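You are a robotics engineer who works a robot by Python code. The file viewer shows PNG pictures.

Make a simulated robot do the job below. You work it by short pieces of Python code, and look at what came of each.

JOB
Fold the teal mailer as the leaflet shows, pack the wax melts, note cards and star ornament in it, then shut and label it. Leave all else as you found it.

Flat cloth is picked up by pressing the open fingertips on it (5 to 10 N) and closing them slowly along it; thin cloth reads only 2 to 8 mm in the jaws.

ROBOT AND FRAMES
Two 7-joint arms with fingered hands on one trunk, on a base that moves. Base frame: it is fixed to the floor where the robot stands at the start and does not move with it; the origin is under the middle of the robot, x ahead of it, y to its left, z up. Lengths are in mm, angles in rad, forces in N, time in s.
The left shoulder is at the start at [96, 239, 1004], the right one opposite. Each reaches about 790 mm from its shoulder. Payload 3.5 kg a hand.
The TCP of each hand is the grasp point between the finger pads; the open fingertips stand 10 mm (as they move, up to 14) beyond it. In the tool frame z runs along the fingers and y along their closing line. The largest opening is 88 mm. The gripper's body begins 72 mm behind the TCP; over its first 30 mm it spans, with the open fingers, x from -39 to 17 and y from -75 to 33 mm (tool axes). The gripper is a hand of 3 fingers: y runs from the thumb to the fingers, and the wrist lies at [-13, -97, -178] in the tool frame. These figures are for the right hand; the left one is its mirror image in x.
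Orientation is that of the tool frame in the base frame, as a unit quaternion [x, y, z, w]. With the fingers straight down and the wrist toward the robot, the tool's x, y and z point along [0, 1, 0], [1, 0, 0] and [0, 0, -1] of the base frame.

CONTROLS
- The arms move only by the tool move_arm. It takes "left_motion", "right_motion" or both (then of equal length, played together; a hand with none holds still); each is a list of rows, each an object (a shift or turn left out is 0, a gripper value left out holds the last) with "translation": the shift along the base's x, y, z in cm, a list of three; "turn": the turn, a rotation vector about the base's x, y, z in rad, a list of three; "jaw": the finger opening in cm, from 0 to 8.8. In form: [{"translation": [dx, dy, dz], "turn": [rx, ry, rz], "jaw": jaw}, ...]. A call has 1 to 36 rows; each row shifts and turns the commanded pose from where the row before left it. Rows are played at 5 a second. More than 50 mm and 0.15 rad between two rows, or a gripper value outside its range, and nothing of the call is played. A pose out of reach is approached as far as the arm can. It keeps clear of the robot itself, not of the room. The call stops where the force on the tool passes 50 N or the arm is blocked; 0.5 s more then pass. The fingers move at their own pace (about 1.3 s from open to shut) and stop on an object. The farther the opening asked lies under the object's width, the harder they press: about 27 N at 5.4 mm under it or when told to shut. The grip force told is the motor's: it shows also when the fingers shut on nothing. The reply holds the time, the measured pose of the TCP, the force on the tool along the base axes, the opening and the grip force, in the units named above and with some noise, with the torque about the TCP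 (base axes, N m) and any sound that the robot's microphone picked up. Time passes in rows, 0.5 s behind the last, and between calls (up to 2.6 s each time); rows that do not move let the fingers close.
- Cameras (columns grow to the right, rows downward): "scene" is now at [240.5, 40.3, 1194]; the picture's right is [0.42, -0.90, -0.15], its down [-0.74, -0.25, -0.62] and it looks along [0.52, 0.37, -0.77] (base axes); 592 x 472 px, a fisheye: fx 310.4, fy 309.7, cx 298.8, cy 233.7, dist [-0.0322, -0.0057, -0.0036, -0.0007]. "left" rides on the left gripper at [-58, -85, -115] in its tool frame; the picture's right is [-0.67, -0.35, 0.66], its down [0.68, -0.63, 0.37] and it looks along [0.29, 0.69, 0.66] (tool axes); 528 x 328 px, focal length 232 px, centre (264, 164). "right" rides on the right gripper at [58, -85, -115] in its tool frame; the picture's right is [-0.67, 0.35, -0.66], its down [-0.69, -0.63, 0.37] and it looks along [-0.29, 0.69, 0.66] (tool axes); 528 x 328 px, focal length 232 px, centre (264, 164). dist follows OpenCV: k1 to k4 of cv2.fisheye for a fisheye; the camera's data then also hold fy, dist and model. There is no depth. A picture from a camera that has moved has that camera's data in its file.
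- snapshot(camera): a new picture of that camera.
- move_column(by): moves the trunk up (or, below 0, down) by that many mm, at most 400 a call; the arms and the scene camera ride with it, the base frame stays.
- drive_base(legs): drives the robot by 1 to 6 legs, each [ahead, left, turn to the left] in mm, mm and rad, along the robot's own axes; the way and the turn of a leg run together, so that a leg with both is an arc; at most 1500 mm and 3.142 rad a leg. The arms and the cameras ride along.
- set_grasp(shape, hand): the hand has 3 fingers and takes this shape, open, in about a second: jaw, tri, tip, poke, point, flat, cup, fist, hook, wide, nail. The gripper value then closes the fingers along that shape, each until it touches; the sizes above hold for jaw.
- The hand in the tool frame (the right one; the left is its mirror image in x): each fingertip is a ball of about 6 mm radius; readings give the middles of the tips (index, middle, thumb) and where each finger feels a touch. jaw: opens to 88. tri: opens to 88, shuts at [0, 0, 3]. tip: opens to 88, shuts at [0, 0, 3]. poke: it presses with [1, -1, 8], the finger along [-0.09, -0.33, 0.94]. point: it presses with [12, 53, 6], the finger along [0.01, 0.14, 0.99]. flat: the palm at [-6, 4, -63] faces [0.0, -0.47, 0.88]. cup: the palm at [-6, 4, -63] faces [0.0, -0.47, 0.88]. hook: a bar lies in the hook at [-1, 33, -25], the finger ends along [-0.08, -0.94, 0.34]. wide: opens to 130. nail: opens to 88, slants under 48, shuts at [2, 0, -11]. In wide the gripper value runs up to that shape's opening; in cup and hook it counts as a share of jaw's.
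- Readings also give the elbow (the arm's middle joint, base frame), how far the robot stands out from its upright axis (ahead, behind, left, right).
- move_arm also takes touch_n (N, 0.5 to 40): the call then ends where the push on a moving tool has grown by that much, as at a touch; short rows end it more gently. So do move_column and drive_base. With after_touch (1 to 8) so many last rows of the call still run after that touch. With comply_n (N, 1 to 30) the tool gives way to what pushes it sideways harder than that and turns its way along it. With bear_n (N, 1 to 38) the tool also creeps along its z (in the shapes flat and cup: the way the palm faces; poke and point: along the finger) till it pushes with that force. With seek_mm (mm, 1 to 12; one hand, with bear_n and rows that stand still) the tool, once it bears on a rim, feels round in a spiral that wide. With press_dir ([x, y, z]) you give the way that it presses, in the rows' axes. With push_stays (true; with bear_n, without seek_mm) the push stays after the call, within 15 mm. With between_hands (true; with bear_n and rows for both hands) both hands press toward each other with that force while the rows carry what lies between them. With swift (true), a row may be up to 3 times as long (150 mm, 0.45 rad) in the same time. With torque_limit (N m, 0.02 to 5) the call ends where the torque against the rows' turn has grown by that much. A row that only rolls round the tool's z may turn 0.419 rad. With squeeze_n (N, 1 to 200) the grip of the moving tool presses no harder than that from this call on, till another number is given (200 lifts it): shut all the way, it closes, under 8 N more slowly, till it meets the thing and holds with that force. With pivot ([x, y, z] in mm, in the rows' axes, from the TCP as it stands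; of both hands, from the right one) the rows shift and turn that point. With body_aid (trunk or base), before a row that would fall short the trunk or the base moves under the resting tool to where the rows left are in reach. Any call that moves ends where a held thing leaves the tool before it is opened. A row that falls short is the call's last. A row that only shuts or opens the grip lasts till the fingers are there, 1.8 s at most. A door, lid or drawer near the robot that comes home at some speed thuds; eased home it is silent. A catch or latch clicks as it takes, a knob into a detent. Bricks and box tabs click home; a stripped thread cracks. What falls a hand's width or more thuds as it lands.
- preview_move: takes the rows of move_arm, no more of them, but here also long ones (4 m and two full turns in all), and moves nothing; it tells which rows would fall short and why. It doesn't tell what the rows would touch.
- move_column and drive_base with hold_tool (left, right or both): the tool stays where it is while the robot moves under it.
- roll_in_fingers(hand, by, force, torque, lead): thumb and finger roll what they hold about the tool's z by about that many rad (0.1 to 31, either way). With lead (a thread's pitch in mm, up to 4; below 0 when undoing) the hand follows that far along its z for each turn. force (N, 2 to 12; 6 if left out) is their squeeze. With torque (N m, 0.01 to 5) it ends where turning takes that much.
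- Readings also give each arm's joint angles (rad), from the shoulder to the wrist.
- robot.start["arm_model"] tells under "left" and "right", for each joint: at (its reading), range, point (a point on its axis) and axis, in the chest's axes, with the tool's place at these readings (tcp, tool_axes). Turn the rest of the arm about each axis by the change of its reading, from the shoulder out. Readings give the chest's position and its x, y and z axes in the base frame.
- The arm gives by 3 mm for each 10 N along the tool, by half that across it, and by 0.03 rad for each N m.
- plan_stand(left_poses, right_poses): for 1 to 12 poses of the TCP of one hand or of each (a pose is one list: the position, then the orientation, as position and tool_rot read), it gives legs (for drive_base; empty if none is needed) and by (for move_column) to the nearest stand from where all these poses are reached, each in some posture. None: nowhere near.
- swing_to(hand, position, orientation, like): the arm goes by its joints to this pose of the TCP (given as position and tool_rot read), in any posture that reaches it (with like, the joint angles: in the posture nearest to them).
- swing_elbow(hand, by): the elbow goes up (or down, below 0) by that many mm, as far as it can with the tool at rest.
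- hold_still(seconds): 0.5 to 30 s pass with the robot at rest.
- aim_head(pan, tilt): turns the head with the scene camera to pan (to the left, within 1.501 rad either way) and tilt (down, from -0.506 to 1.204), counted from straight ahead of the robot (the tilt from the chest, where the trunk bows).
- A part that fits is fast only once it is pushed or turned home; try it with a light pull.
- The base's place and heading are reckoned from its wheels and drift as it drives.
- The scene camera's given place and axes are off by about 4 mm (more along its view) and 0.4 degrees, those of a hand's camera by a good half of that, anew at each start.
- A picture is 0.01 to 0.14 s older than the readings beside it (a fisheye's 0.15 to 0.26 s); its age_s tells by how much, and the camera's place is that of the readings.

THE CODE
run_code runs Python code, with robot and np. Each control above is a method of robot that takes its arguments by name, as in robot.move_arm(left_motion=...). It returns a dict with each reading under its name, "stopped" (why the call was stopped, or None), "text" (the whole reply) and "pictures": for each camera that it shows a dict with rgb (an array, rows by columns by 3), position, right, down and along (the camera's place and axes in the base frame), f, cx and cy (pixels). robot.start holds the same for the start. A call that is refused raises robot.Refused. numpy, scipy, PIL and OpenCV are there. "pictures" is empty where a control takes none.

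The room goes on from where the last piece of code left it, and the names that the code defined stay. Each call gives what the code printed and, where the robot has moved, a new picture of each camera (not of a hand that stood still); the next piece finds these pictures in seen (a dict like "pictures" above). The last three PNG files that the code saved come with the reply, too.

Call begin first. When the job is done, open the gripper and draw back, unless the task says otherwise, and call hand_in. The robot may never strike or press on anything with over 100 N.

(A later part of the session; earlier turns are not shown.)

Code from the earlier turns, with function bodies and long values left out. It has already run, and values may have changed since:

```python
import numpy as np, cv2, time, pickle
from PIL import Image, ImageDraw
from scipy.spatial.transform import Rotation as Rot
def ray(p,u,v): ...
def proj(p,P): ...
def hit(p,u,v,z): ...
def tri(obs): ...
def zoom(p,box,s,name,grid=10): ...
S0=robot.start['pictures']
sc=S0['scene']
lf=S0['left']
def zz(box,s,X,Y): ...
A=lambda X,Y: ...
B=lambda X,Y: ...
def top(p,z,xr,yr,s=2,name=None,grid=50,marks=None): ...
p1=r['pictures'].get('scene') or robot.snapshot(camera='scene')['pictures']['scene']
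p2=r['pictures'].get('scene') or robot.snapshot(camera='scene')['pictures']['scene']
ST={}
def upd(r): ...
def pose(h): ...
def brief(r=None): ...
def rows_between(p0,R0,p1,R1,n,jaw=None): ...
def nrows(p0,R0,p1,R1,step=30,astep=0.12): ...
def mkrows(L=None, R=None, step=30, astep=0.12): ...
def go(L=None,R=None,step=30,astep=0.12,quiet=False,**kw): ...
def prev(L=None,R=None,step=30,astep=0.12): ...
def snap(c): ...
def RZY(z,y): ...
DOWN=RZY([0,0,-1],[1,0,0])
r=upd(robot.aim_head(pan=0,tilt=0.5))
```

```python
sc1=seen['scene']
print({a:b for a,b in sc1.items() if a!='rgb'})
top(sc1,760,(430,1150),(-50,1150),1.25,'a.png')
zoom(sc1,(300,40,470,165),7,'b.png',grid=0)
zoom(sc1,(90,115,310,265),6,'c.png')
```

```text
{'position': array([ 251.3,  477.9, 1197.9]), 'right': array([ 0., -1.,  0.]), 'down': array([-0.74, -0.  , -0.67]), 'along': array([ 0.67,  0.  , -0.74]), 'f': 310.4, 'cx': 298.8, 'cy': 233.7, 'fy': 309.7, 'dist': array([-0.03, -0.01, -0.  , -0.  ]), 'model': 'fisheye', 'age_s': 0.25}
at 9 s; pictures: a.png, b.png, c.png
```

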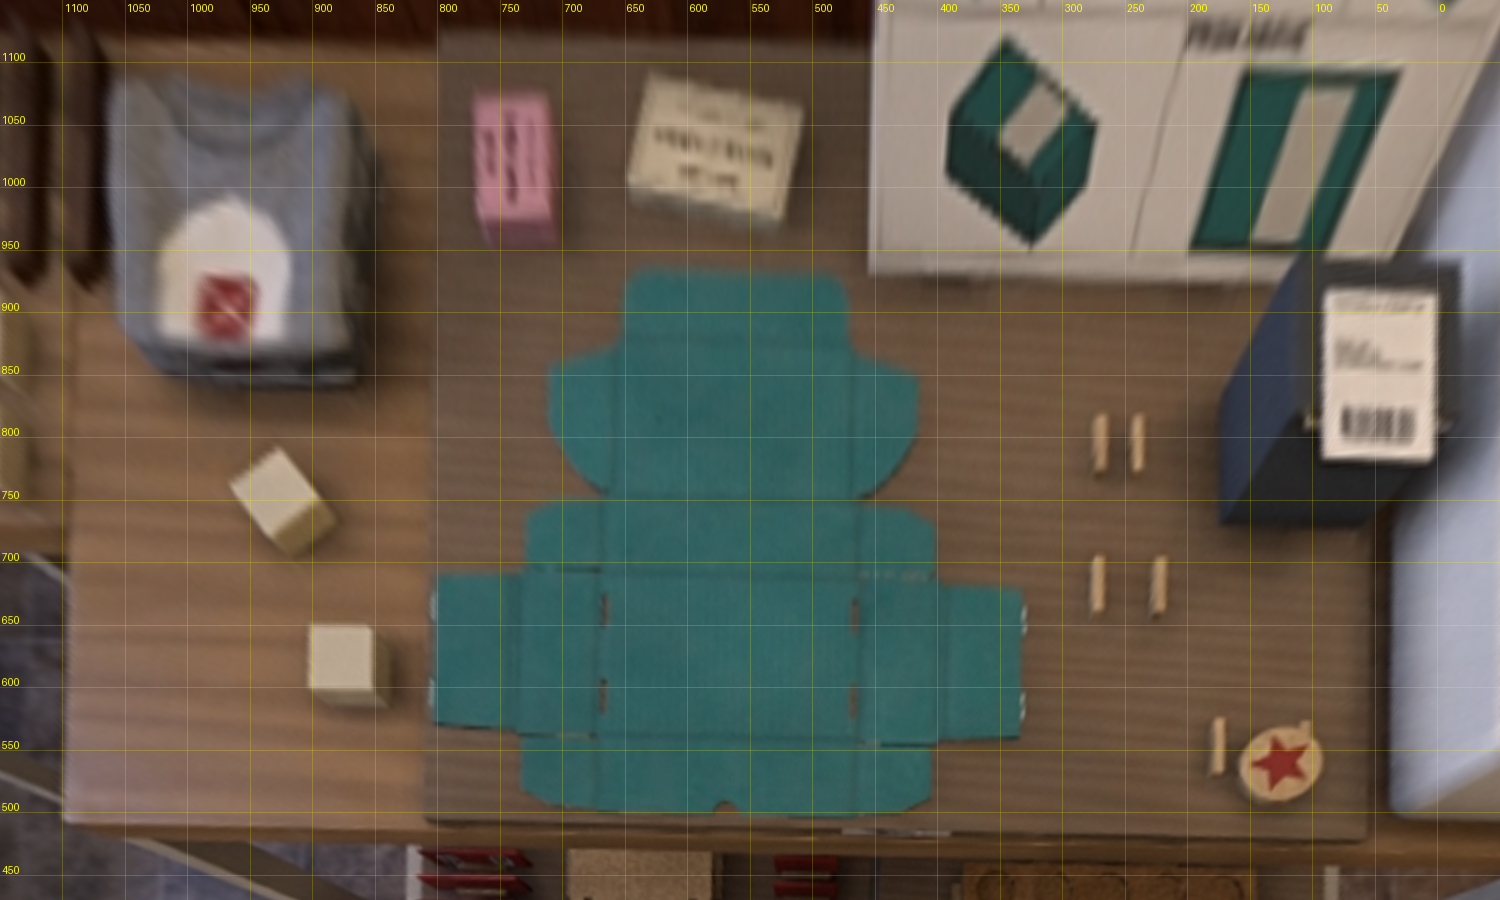

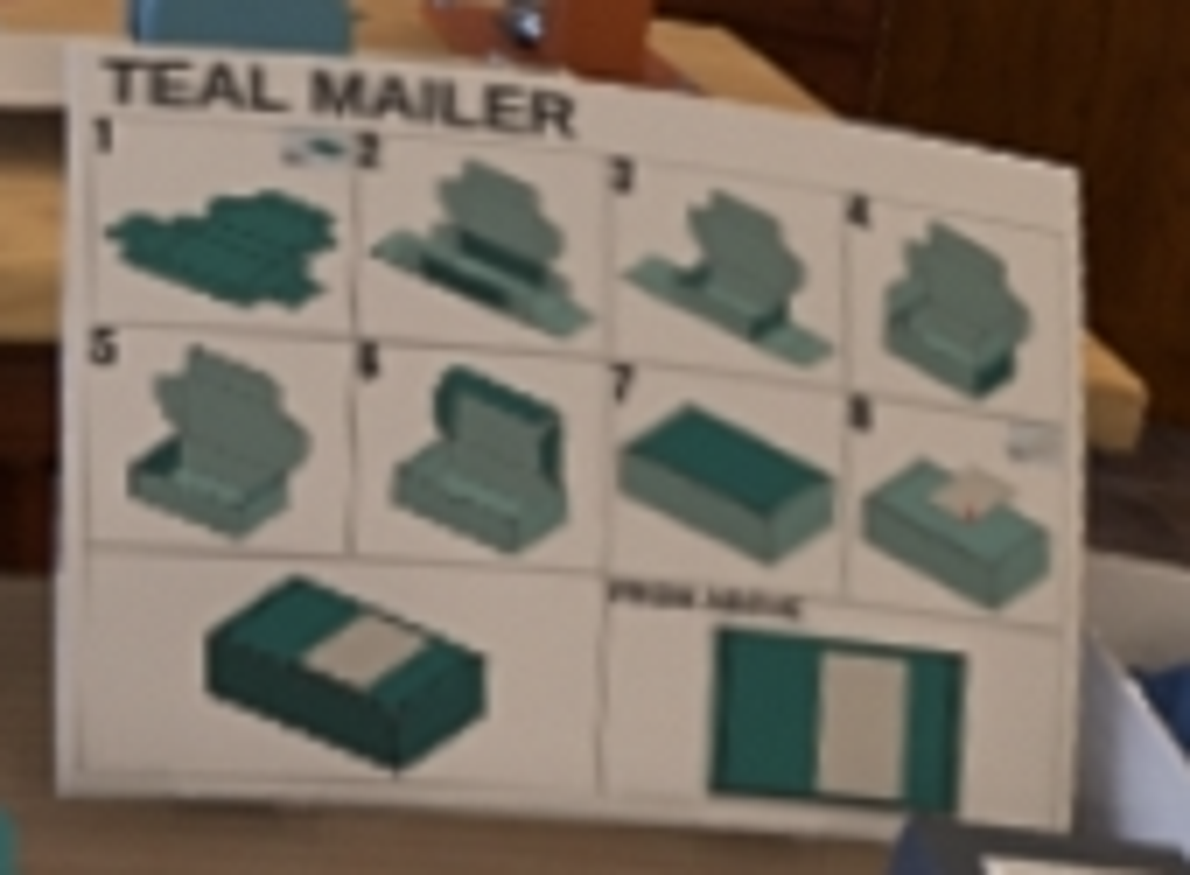

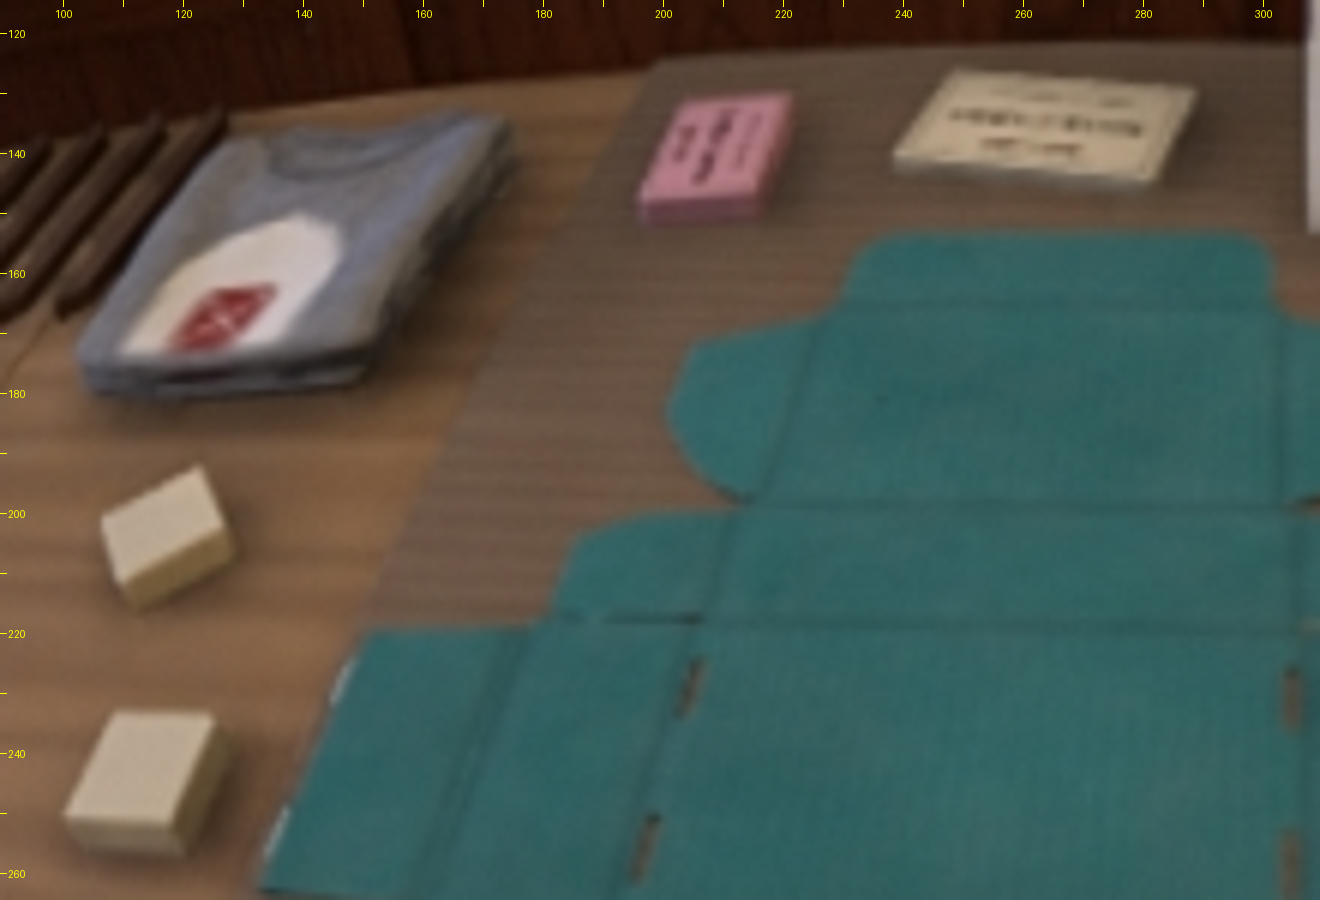

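```python
r=upd(robot.drive_base(legs=[[110,0,0]])); brief(r); print(r['stands out'],r['robot x, y, heading'])
CAMP={'right':np.array([58,-85,-115.]),'left':np.array([-58,-85,-115.])}
def campose(h,c,R): return np.array(c,float)-R.apply(CAMP[h])
Rl=RZY([0.57,0,-0.82],[0.82,0,0.57])
P=campose('right',[690,260,1020],Rl); print(P)
prev(R=[(P,Rl)])
```

```text
t=10.5 stop=None
 L p=[473.7 899.3 981.5] z=[-0. -0. -1.] y=[ 1.  0. -0.] F=[-0.6 -0.2  0.5] gap=87.5 gf=0.1
 R p=[ 547.8  160.6 1010. ] z=[-0.  0. -1.] y=[ 1.  0. -0.] F=[ 0.6  0.4 -0.2] gap=87.8 gf=0.1
[504.0, 242.0, 604.0, 585.0] [108.3, 474.2, 0.001]
[825.43 202.   974.09]
every row is in reach
right fingertips at the last pose, as now bent (base frame): [[866.0, 207.0, 1000.0], [867.0, 193.0, 1000.0], [784.0, 202.0, 944.0]]
at 10 s; pictures: scene, right, left
```

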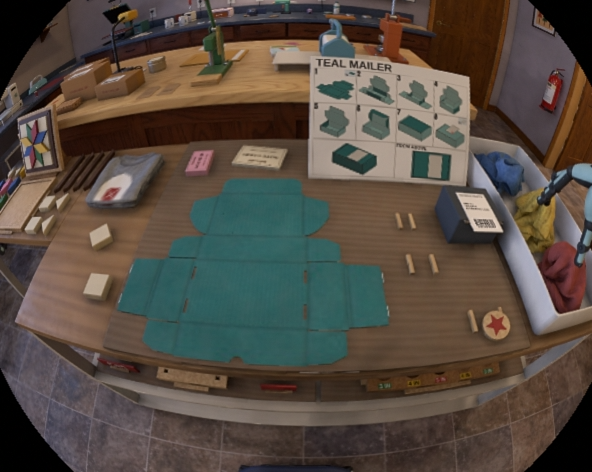

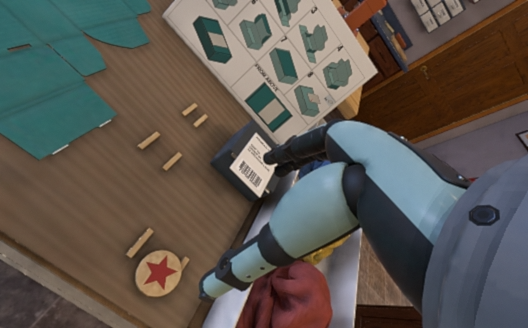

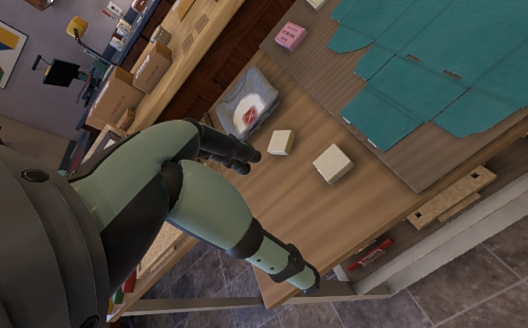

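```python
sc2=seen['scene']
print('TL',tri([(sc,305.5,21),(sc1,309.5,46)]))
print('TR',tri([(sc,451.5,33),(sc1,454,63.5)]))
print('BL',tri([(sc,296,115),(sc1,307.7,153)]))
zoom(sc,(365,115,450,195),9,'a.png'); zoom(sc2,(425,170,520,255),9,'b.png')
```

```text
TL (array([1095.12,  450.34, 1010.89]), [0.2, 0.2])
TR (array([1081.1 ,   34.44, 1011.93]), [0.2, 0.2])
BL (array([948.56, 454.78, 749.58]), [0.2, 0.2])
at 10 s; pictures: a.png, b.png
```

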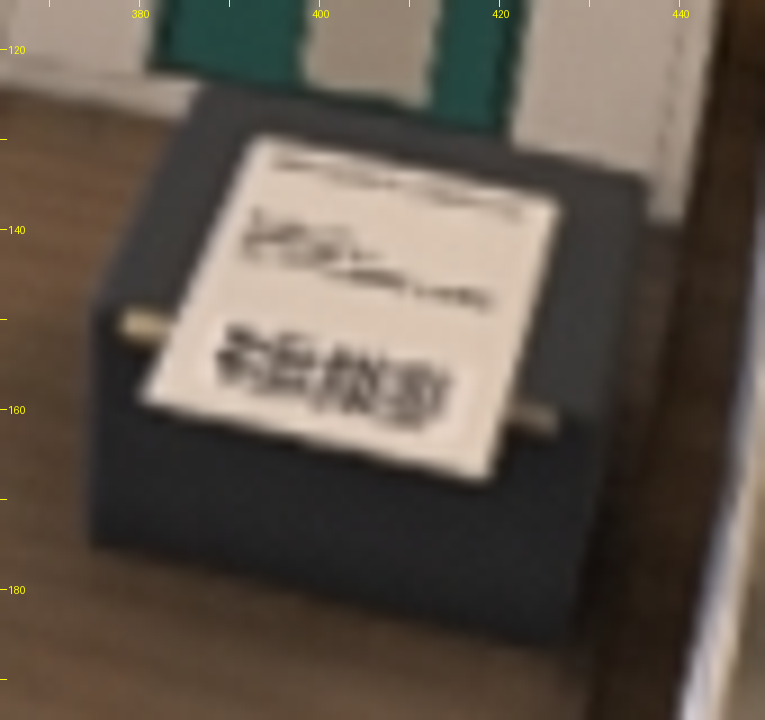

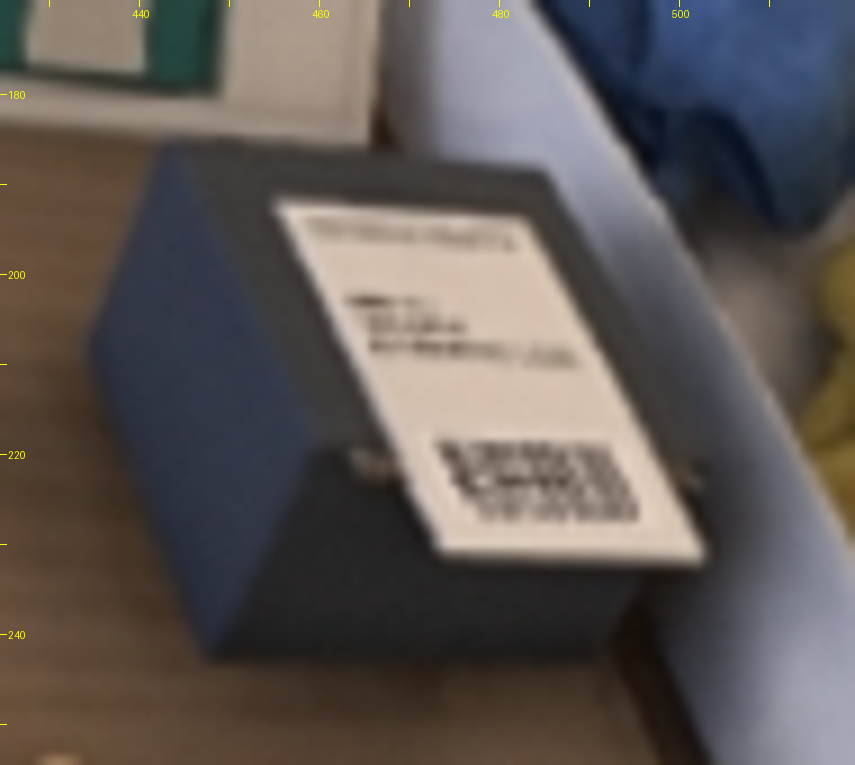

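```python
A=lambda X,Y: zz((365,115),9,X,Y); B=lambda X,Y: zz((425,170),9,X,Y)
for a,b in [((138,402),(440,558)),((490,482),(708,562)),((255,135),(272,200)),((562,205),(530,215)),((90,545),(208,658)),((95,305),(318,440))]:
    print(tri([(sc,*A(*a)),(sc2,*B(*b))]))
Rl=RZY([0.26,0,-0.966],[1,0,0])
P=campose('right',[780,200,1060],Rl); print(P)
r=go(R=[(P,Rl)])
def leaf(p,name,s=3.3):
    TL=np.array([1090,452,1011.]); TR=np.array([1081,34,1012.]); BL=np.array([935,455,760.])
    ex=(TR-TL)/np.linalg.norm(TR-TL); ey=(BL-TL)/np.linalg.norm(BL-TL)
    U,V=np.meshgrid(np.arange(-20,440,1/s),np.arange(-15,310,1/s))
    Pp=TL+U[...,None]*ex+V[...,None]*ey
    uv=np.nan_to_num(proj(p,Pp),nan=-10).astype(np.float32)
    im=cv2.remap(p['rgb'],uv[...,0],uv[...,1],cv2.INTER_CUBIC); Image.fromarray(im).save(name); return im
leaf(r['pictures']['right'],'a.png');
```

```text
(array([713.53, 148.25, 819.37]), [1.3, 1.3])
(array([713.82,  69.48, 818.17]), [1.2, 1.2])
(array([828.98, 146.17, 819.75]), [1.8, 1.8])
(array([828.53,  67.51, 819.17]), [0.5, 0.5])
(array([748.15, 166.66, 745.95]), [0.5, 0.5])
(array([747.59, 166.56, 818.85]), [0.7, 0.7])
[891.97 142.   971.04]
t=13.4 stop=None
 L p=[473.3 899.7 982.8] z=[-0.  0. -1.] y=[ 1.  0. -0.] F=[-0.2  0.  -0.6] gap=87.5 gf=0.0
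 R p=[891.7 144.1 970.2] z=[ 0.26 -0.   -0.97] y=[ 0.97 -0.    0.26] F=[-0.6 -0.1  0.2] gap=88.0 gf=0.1
  | right joints allow a turn about the tool's z of: [1.396, 0.0]
Traceback (most recent call last):
  File "code9", line 15, in <module>
    leaf(r['pictures']['right'],'a.png');
         ~~~~~~~~~~~~~^^^^^^^^^
KeyError: 'right'
at 13 s; pictures: scene, right
```

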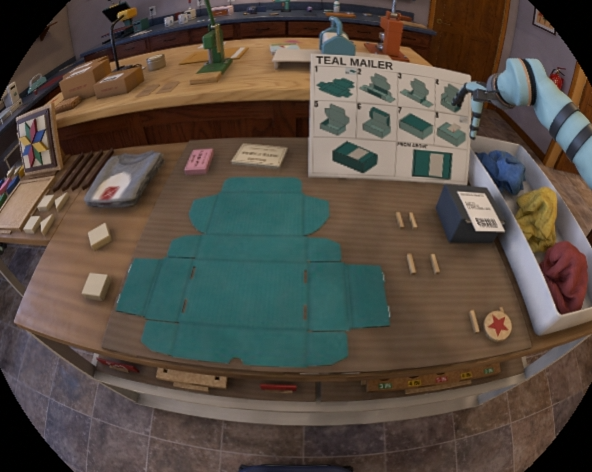

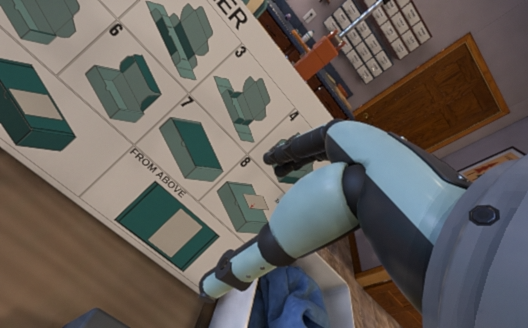

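```python
print(r['pictures'].keys())
LP=[]
for i,y in enumerate([330,200,60]):
    go(R=[([935,y,975],Rl)],quiet=True)
    p=snap('right'); LP.append(p); leaf(p,f'l{i}.png')
brief()
```

```text
dict_keys([])
t=19.0 stop=None
 L p=[473.2 899.6 982.8] z=[-0. -0. -1.] y=[ 1. -0. -0.] F=[-0.2 -0.2 -0.4] gap=87.5 gf=0.1
 R p=[933.1 182.2 972.8] z=[ 0.26 -0.   -0.96] y=[ 0.96 -0.    0.26] F=[ 0.  -0.3  0.5] gap=88.0 gf=0.0
  | right hand out of reach, approached as far as the arm can: row 1 (row 1: joint 7 at its end (1 is at the shoulder); short by 10.0 mm and 0.0 rad)
  | right joints allow a turn about the tool's z of: [0.873, 0.0]
at 19 s; pictures: scene, right, l0.png, l1.png, l2.png
```

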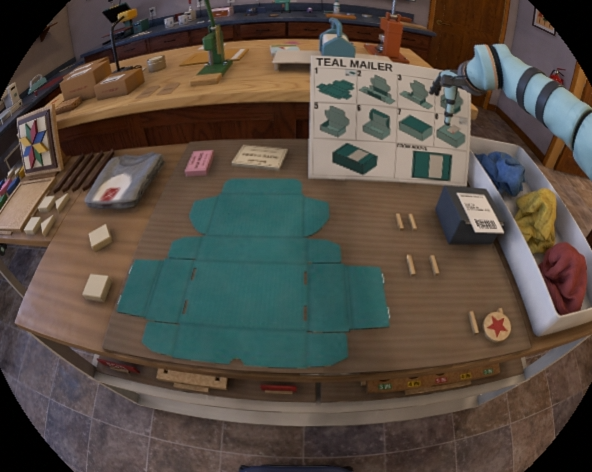

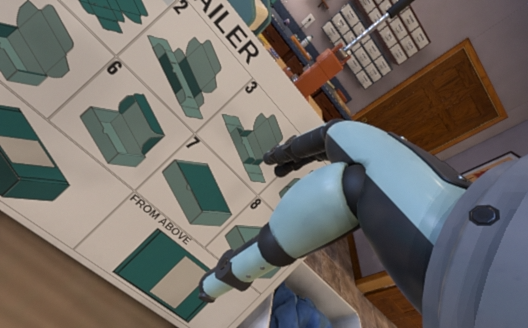

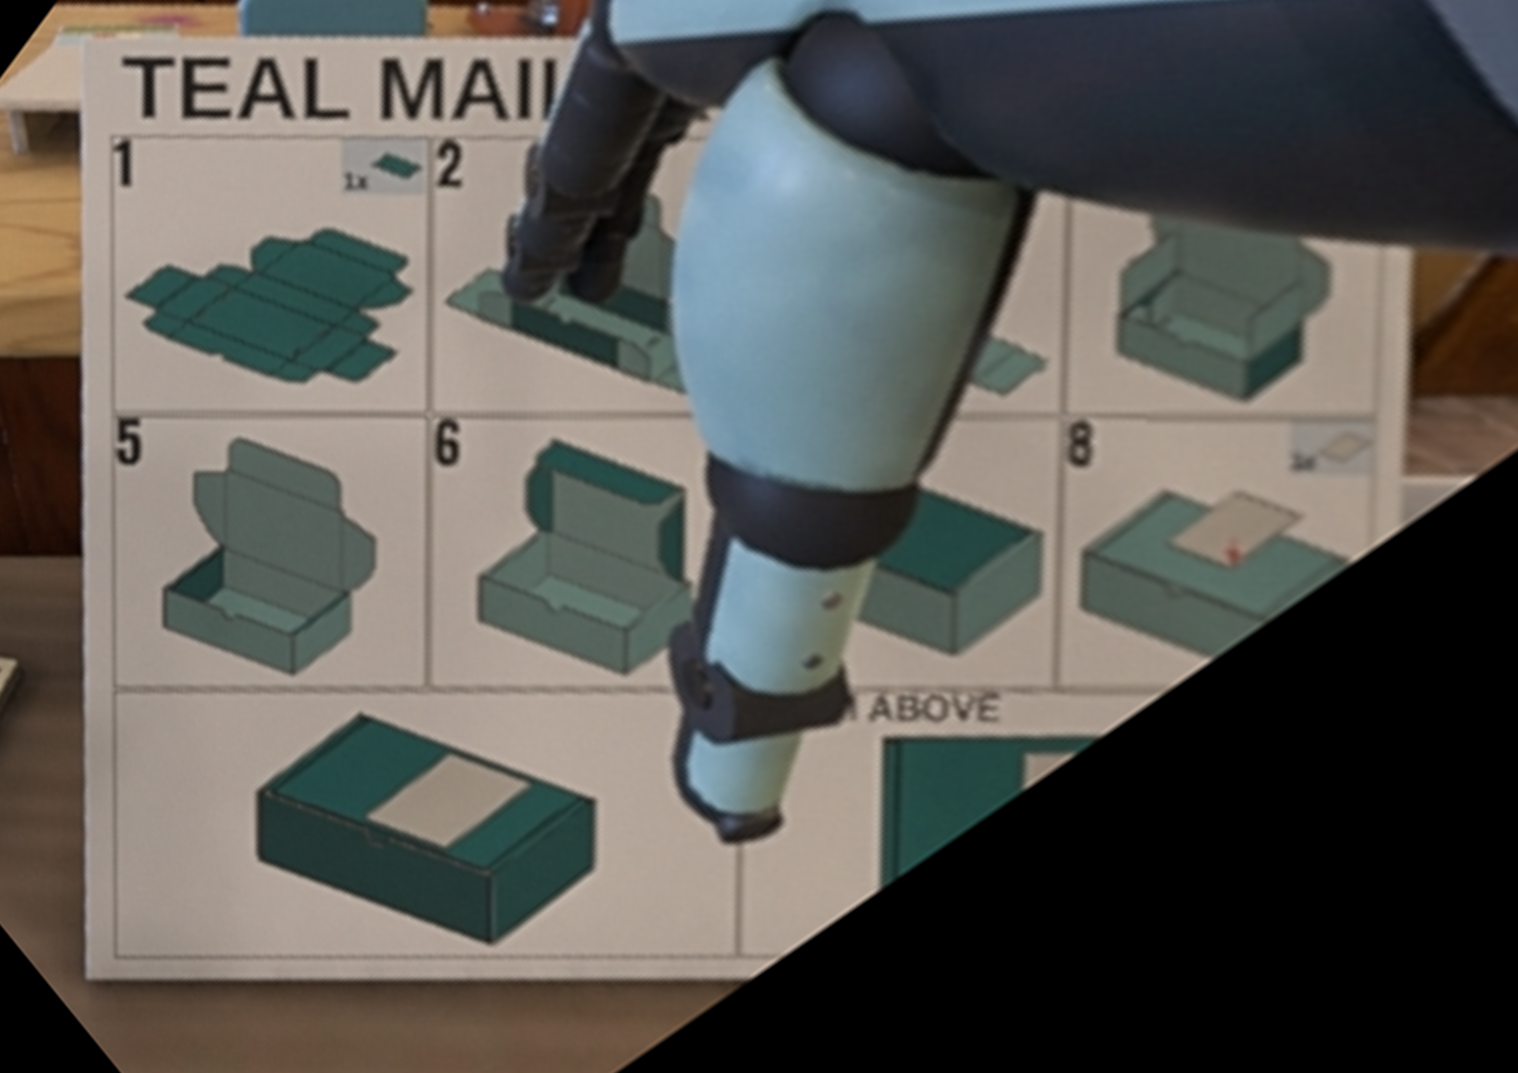

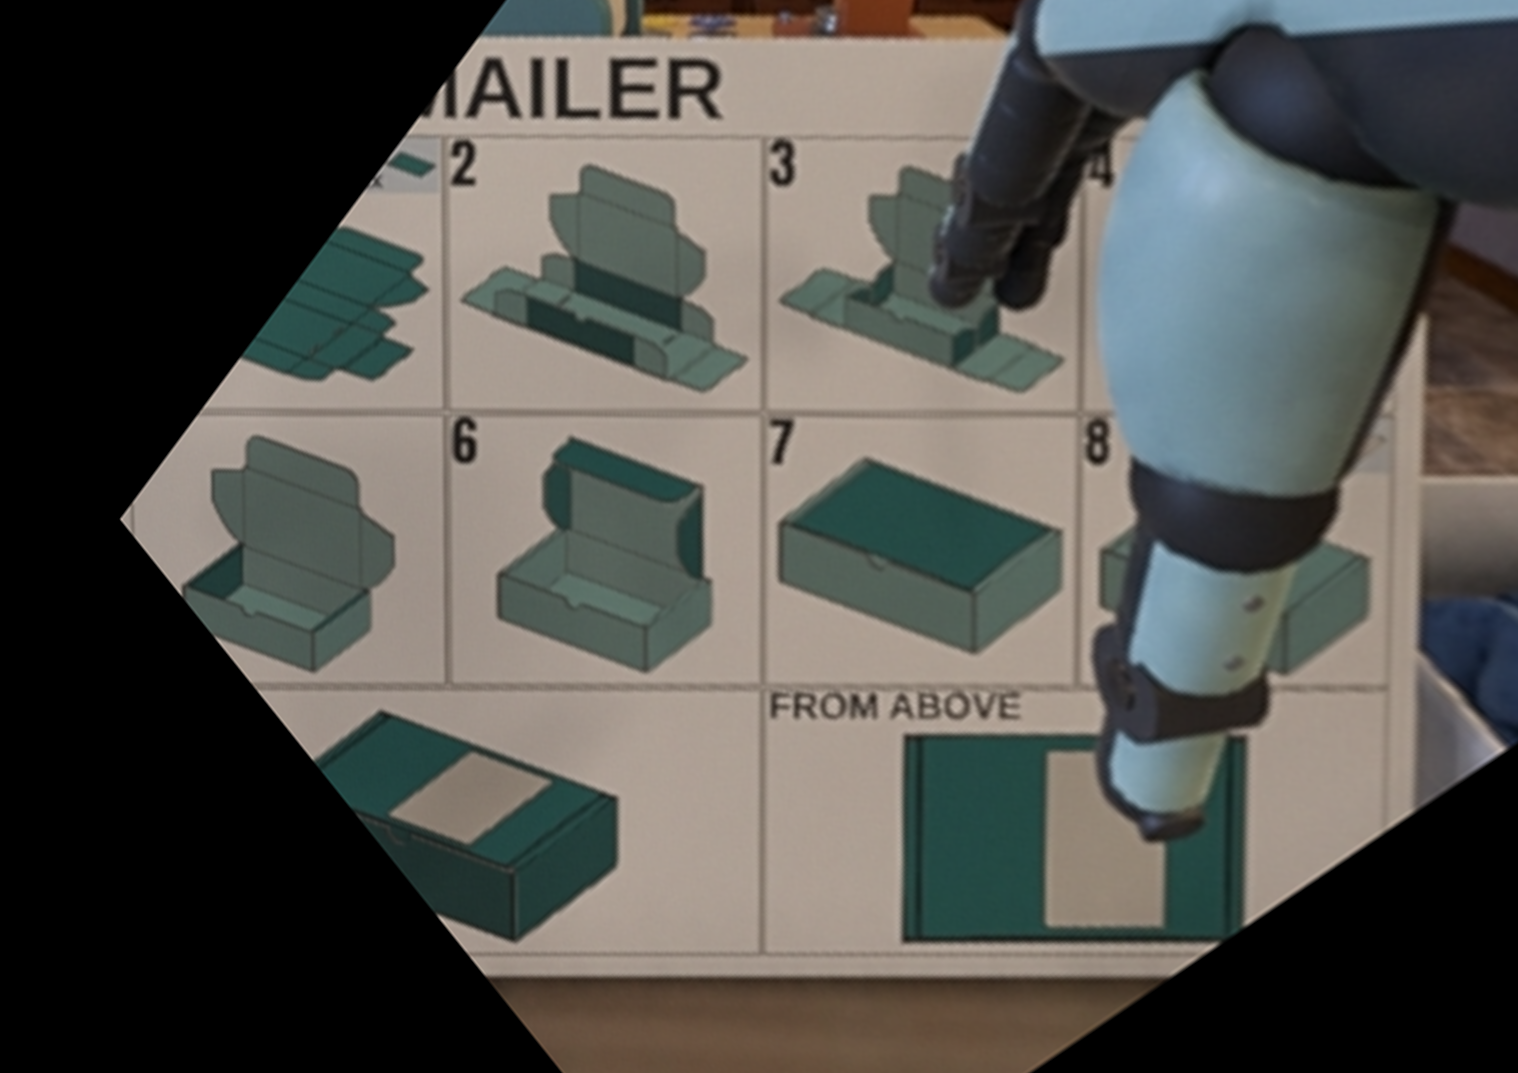

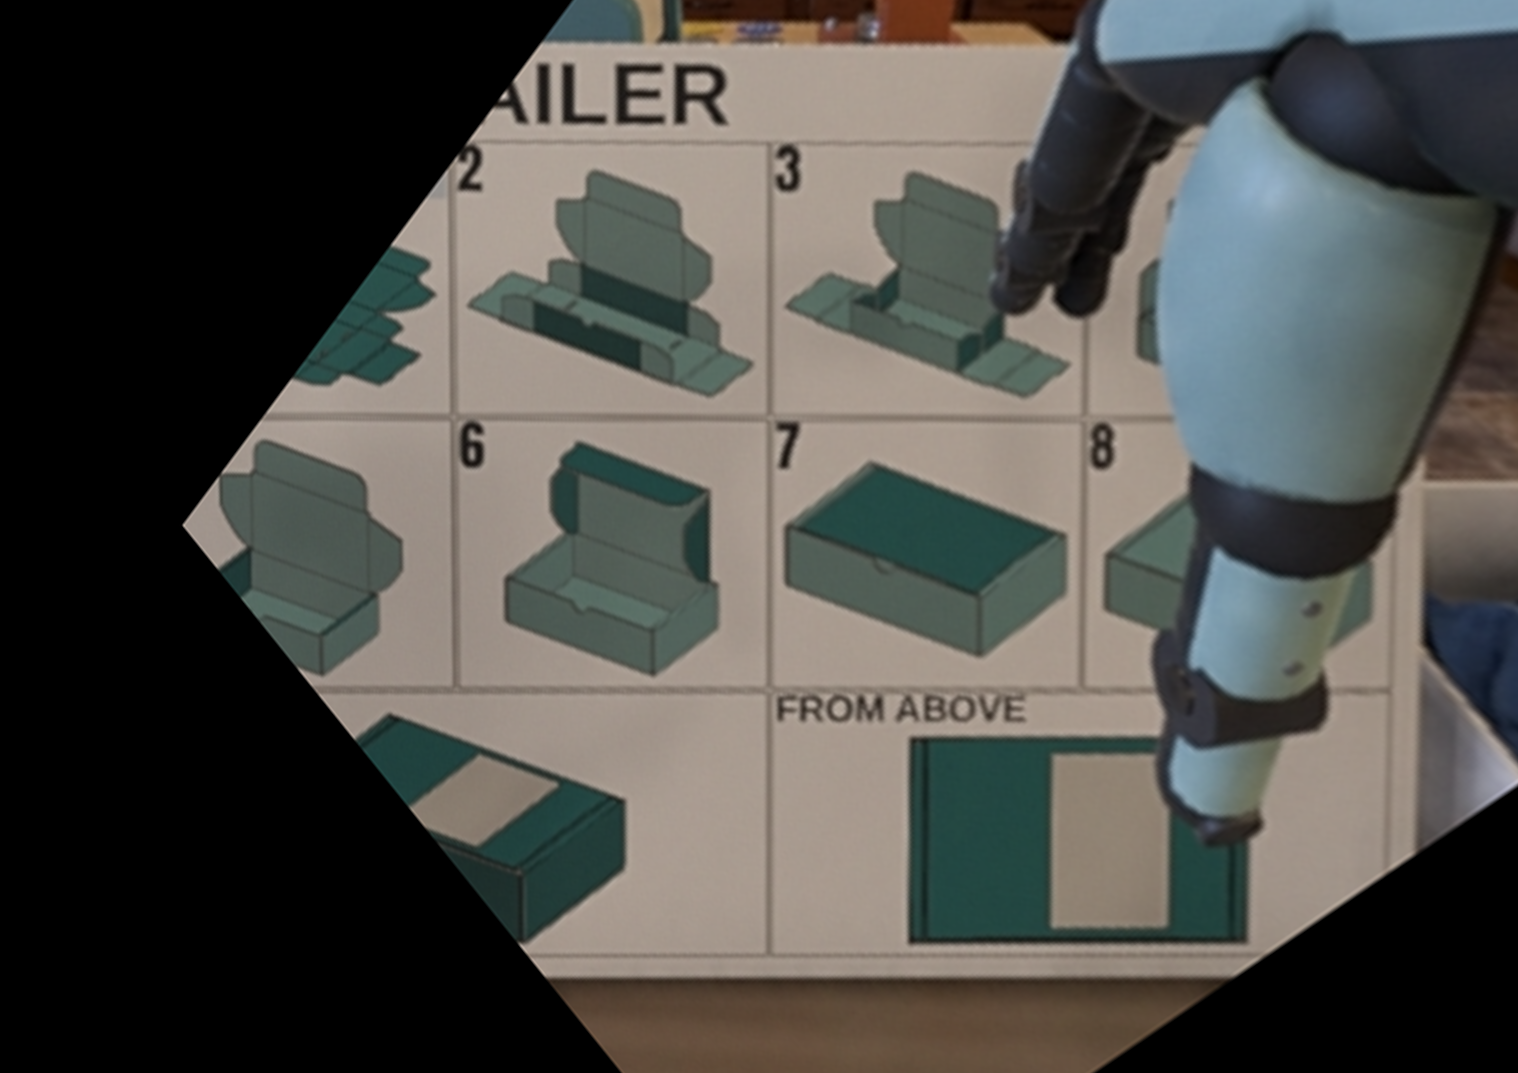

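```python
go(R=[([800,200,985],Rl),([640,200,985],DOWN)])
AM=robot.start['arm_model']
def chest():
    return np.array(ST['chest position']), np.array(ST['chest axes']).T
def fk(h,q,ch=None,full=False):
    m=AM[h]; R=np.eye(3); t=np.zeros(3); pts=[]; axs=[]
    for i in range(7):
        a=np.array(m['axis'][i]); a=a/np.linalg.norm(a); p=np.array(m['point'][i])
        pts.append(R@p+t); axs.append(R@a)
        Ri=Rot.from_rotvec(a*(q[i]-m['at'][i])).as_matrix()
        t=R@(p-Ri@p)+t; R=R@Ri
    P=R@np.array(m['tcp'])+t; Rt=R@np.array(m['tool_axes']).T
    c,C=ch or chest()
    P=C@P+c; Rt=C@Rt; pts=np.array(pts)@C.T+c; axs=np.array(axs)@C.T
    if full: return P,Rt,pts,axs
    return P,Rt
for h in ('left','right'):
    print(fk(h,ST[h+'_joint angles']),ST[h+'_position'],ST[h+'_joint angles'])
def ik(h,P,R,q0,ch=None,it=80,center=0.02):
    rg=np.array(AM[h]['range']); q=np.array(q0,float); Rm=R.as_matrix(); mid=rg.mean(1); w=(rg[:,1]-rg[:,0])/2
    for k in range(it):
        p,Rt,pts,axs=fk(h,q,ch,True)
        e=np.r_[(P-p)/300,Rot.from_matrix(Rm@Rt.T).as_rotvec()]
        J=np.vstack([np.cross(axs,p-pts).T/300,axs.T])
        Ji=J.T@np.linalg.inv(J@J.T+1e-3*np.eye(6))
        g=-((q-mid)/w)**3*(center*5 if k<it-15 else 0)
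        dq=Ji@e+(np.eye(7)-Ji@J)@g
        dq*=min(1,0.3/max(np.abs(dq).max(),1e-9))
        q=np.clip(q+dq,rg[:,0]+0.01,rg[:,1]-0.01)
    p,Rt,pts,axs=fk(h,q,ch,True)
    err=np.linalg.norm(P-p); ea=Rot.from_matrix(Rm@Rt.T).magnitude()
    return q,err,ea,np.min(np.minimum(q-rg[:,0],rg[:,1]-q)),pts[3]
def iks(h,P,R,n=25,ch=None,show=True):
    rg=np.array(AM[h]['range']); out=[]
    for i in range(n):
        s=ik(h,np.array(P,float),R,rg[:,0]+np.random.rand(7)*(rg[:,1]-rg[:,0]),ch)
        if s[1]<2 and s[2]<0.02 and not any(np.abs(s[0]-o[0]).max()<0.5 for o in out): out.append(s)
    out.sort(key=lambda s:-s[3])
    if show:
        for s in out: print(h,s[0],'margin %.2f'%s[3],'elbow',s[4].round())
    return out
iks('right',[620,400,820],DOWN); iks('left',[620,560,820],DOWN);
```

```text
t=22.3 stop=None
 L p=[473.2 899.3 982.9] z=[-0.  0. -1.] y=[ 1.  0. -0.] F=[ 0.5 -0.2 -1. ] gap=87.5 gf=0.0
 R p=[639.3 198.5 985.3] z=[ 0.  0. -1.] y=[1. 0. 0.] F=[-1.2 -0.6 -0.5] gap=88.0 gf=0.1
  | right joints allow a turn about the tool's z of: [5.76, -0.349]
(array([469.4 , 898.89, 984.34]), array([[-0.,  1., -0.],
       [ 1.,  0., -0.],
       [-0., -0., -1.]])) [473.2, 899.3, 982.9] [-0.613, 1.408, 1.525, 2.257, 2.243, -1.761, 1.005]
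(array([636.58, 198.9 , 988.31]), array([[-0.,  1.,  0.],
       [ 1.,  0.,  0.],
       [ 0.,  0., -1.]])) [639.3, 198.5, 985.3] [2.63, 1.682, -1.983, 2.107, -1.998, 1.361, -2.569]
right [ 1.69  0.95 -1.26  2.19  1.51 -1.9   2.24] margin 0.32 elbow [ 505.  101. 1010.]
right [ 2.13  0.97 -1.77  2.19 -2.56  1.47 -1.71] margin 0.30 elbow [ 500.  126. 1114.]
right [ 0.86 -0.35 -0.06  2.15  1.55  2.6   2.07] margin 0.05 elbow [359. 374. 763.]
right [ 0.86 -0.39 -0.04  2.15  0.46 -2.55  0.99] margin 0.02 elbow [354. 383. 765.]
left [ 1.65  0.96 -1.22  2.2   1.5  -1.92  2.21] margin 0.31 elbow [ 500.  859. 1002.]
left [ 2.14  0.99 -1.78  2.2  -2.55  1.45 -1.71] margin 0.31 elbow [ 495.  833. 1116.]
left [ 0.86 -0.35 -0.04  2.16  1.55  2.6   2.05] margin 0.05 elbow [359. 580. 762.]
left [ 0.86 -0.38 -0.02  2.16  0.47 -2.56  0.97] margin 0.02 elbow [354. 571. 765.]
left [ 1.25  0.72 -0.75  2.18  2.85  2.42 -2.81] margin 0.01 elbow [483. 833. 882.]
at 22 s; pictures: scene, right
```

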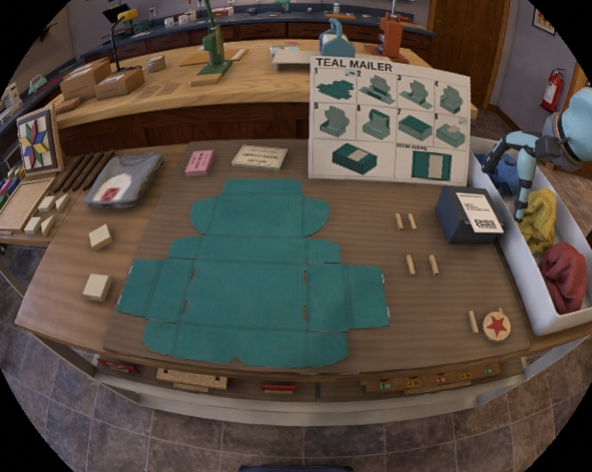

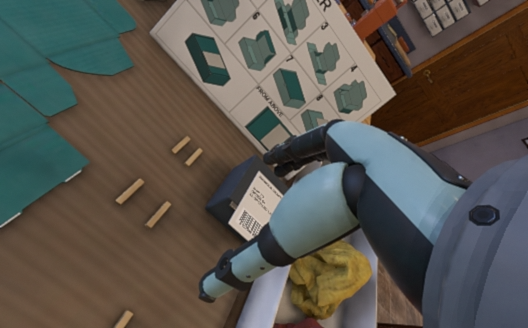

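```python
r=upd(robot.drive_base(legs=[[0,90,0]])); print(r['robot x, y, heading'],r['stands out'])
r=upd(robot.aim_head(pan=0,tilt=0.62))
def avgsnap(c,n=3):
    ps=[snap(c) for i in range(n)]
    p=dict(ps[-1]); p['rgb']=np.mean([q['rgb'] for q in ps],0).round().astype(np.uint8); return p
robot.hold_still(seconds=0.5)
sc3=avgsnap('scene',4)
top(sc3,755,(470,960),(300,840),2.6,'a.png');
print({a:b for a,b in sc3.items() if a!='rgb'})
```

```text
[105.8, 569.7, -0.001] [596.0, 243.0, 604.0, 563.0]
{'position': array([ 354. ,  567.6, 1189.7]), 'right': array([ 0., -1.,  0.]), 'down': array([-0.81, -0.  , -0.58]), 'along': array([ 0.58,  0.  , -0.81]), 'f': 310.4, 'cx': 298.8, 'cy': 233.7, 'fy': 309.7, 'dist': array([-0.03, -0.01, -0.  , -0.  ]), 'model': 'fisheye', 'age_s': 0.249}
at 26 s; pictures: scene, right, left, a.png
```

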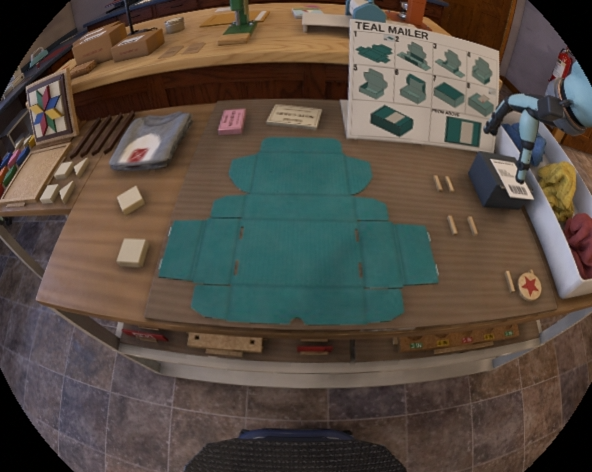

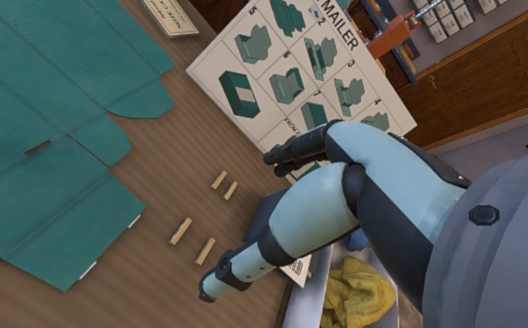

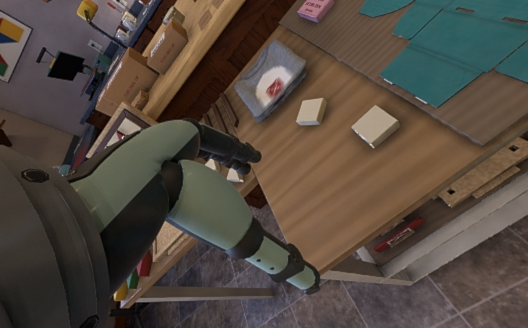

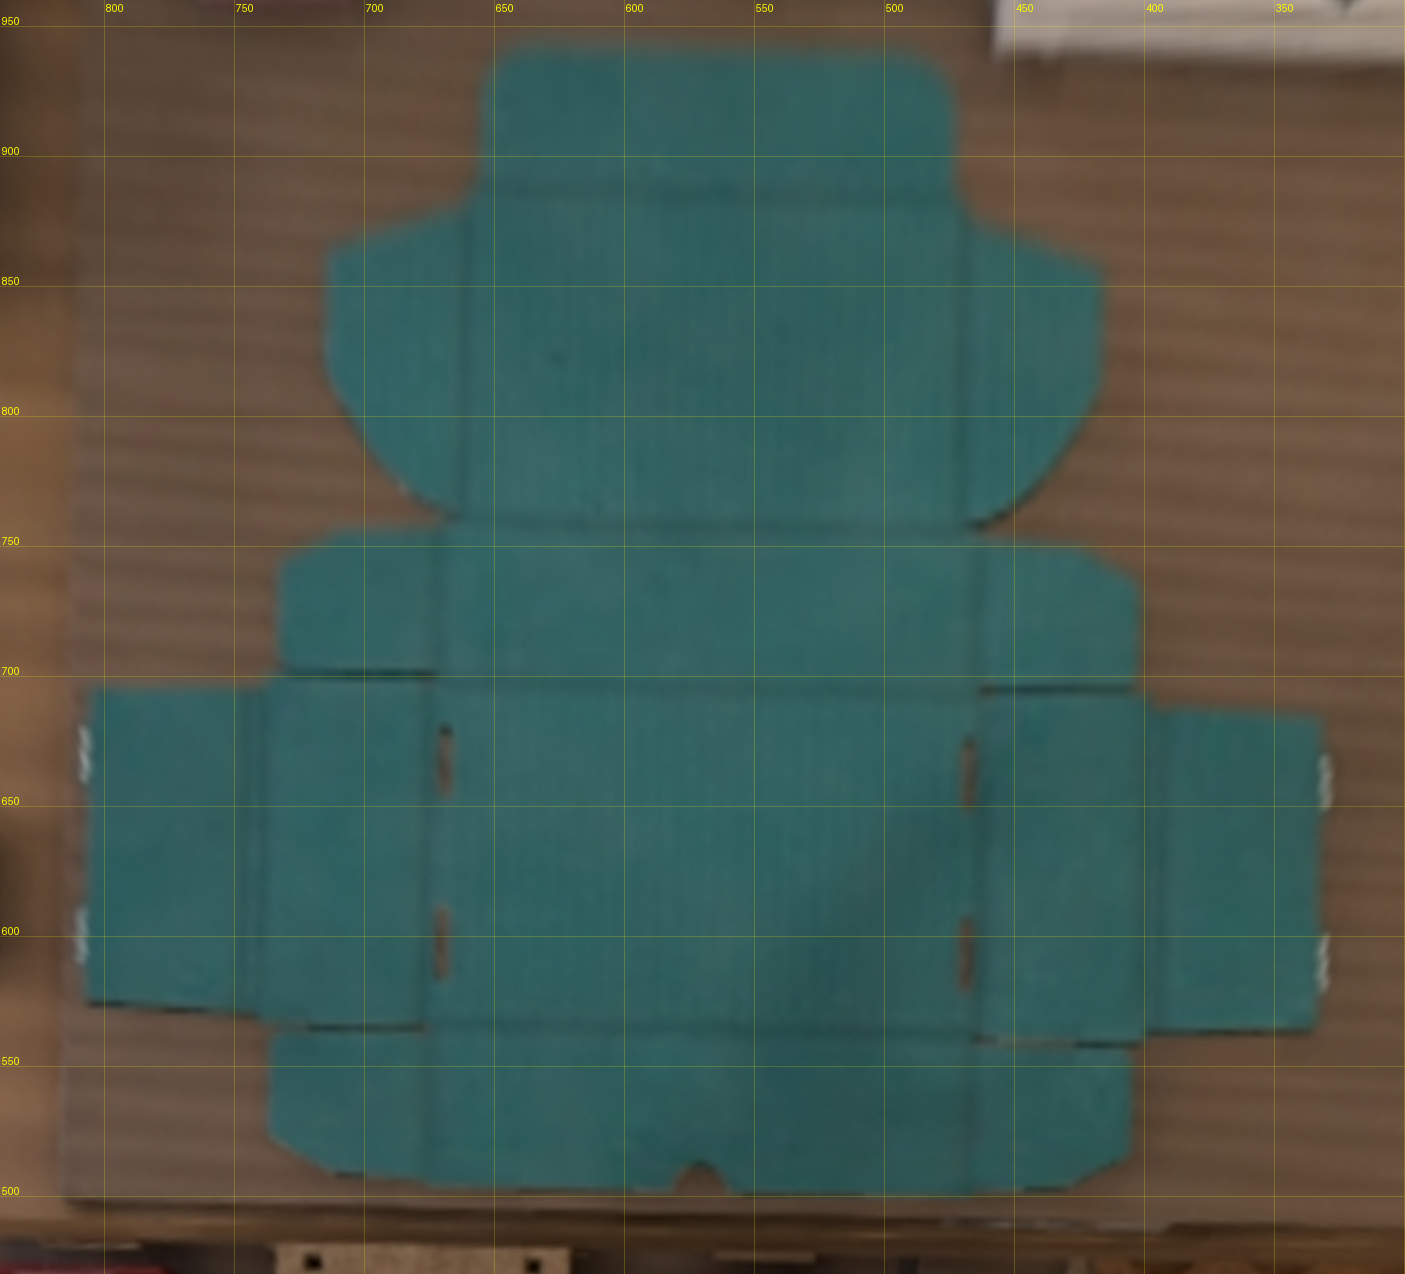

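```python
Rs=RZY([0,0,-1],[0,1,0])   # right hand, fingers toward the left
prev(R=[([640,480,930],Rs)])
go(R=[([640,480,930],Rs)])
tiles=[]; tiles2=[]
for sh in ['jaw','tip','nail','poke','point','flat','hook','wide']:
    r=upd(robot.set_grasp(shape=sh,hand='right')); robot.hold_still(seconds=0.5)
    print(sh,r['right_fingertips'],r['right_finger_gap'])
    p=snap('scene'); tiles.append(p['rgb'][90:270,280:520]); tiles2.append(snap('right')['rgb'])
Image.fromarray(np.vstack([np.hstack(tiles[:4]),np.hstack(tiles[4:])])).resize((1920,720),Image.BICUBIC).save('a.png')
Image.fromarray(np.vstack([np.hstack(tiles2[:4]),np.hstack(tiles2[4:])])).save('b.png')
print(ST['right_joint angles'])
```

```text
right hand would fall short: row 6, 7, 8, 9, 10, 11, 12, 13, 14 (row 6: joint 7 at its end (1 is at the shoulder); short by 7.0 mm and 0.087 rad; another posture of the arm reaches the last pose; with body_aid the robot looks for a place from which the rows are in reach)
right fingertips at the last pose, as now bent (base frame): [[635.0, 531.0, 928.0], [649.0, 531.0, 927.0], [640.0, 432.0, 928.0]]
t=27.3 stop=None
 L p=[471.9 988.7 983. ] z=[-0.  0. -1.] y=[ 1.  0. -0.] F=[ 0.3 -0.1  0.9] gap=87.5 gf=0.1
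 R p=[639.6 359.9 964.4] z=[-0.  0. -1.] y=[ 0.84  0.54 -0.  ] F=[0.8 0.9 0.3] gap=88.0 gf=0.1
  | right hand out of reach, approached as far as the arm can: row 6 (row 6: joint 7 at its end (1 is at the shoulder); short by 12.0 mm and 0.105 rad)
  | right joints allow a turn about the tool's z of: [6.109, 0.0]
jaw [[5.2, 48.6, 1.6], [-9.2, 50.3, 3.1], [0.2, -50.4, 1.3]] 88.0
tip [[1.0, 48.4, 2.1], [-8.3, -3.2, -34.5], [0.2, -50.4, 1.3]] 86.1
nail [[0.0, 48.0, 2.1], [-6.8, -2.9, -39.6], [0.2, -50.4, 1.3]] 86.0
poke [[0.9, 6.8, 4.9], [-7.8, -3.2, -34.7], [9.8, 1.5, -32.0]] 0.1
point [[11.2, 52.6, 1.0], [-7.8, -5.7, -46.1], [16.1, 29.2, -23.5]] 0.1
flat [[9.9, 76.0, -15.5], [-8.7, 81.9, -9.0], [34.9, 46.6, -40.2]] 0.1
hook [[5.9, 28.2, -12.1], [-9.2, 33.7, -7.6], [39.9, 41.6, -35.9]] 40.0
wide [[5.0, 68.8, -11.2], [-9.8, 67.3, -9.9], [6.5, -62.8, -7.8]] 108.5
[2.618, 1.566, -2.061, 2.065, -1.59, 0.972, -3.012]
at 40 s; pictures: scene, right, a.png
```

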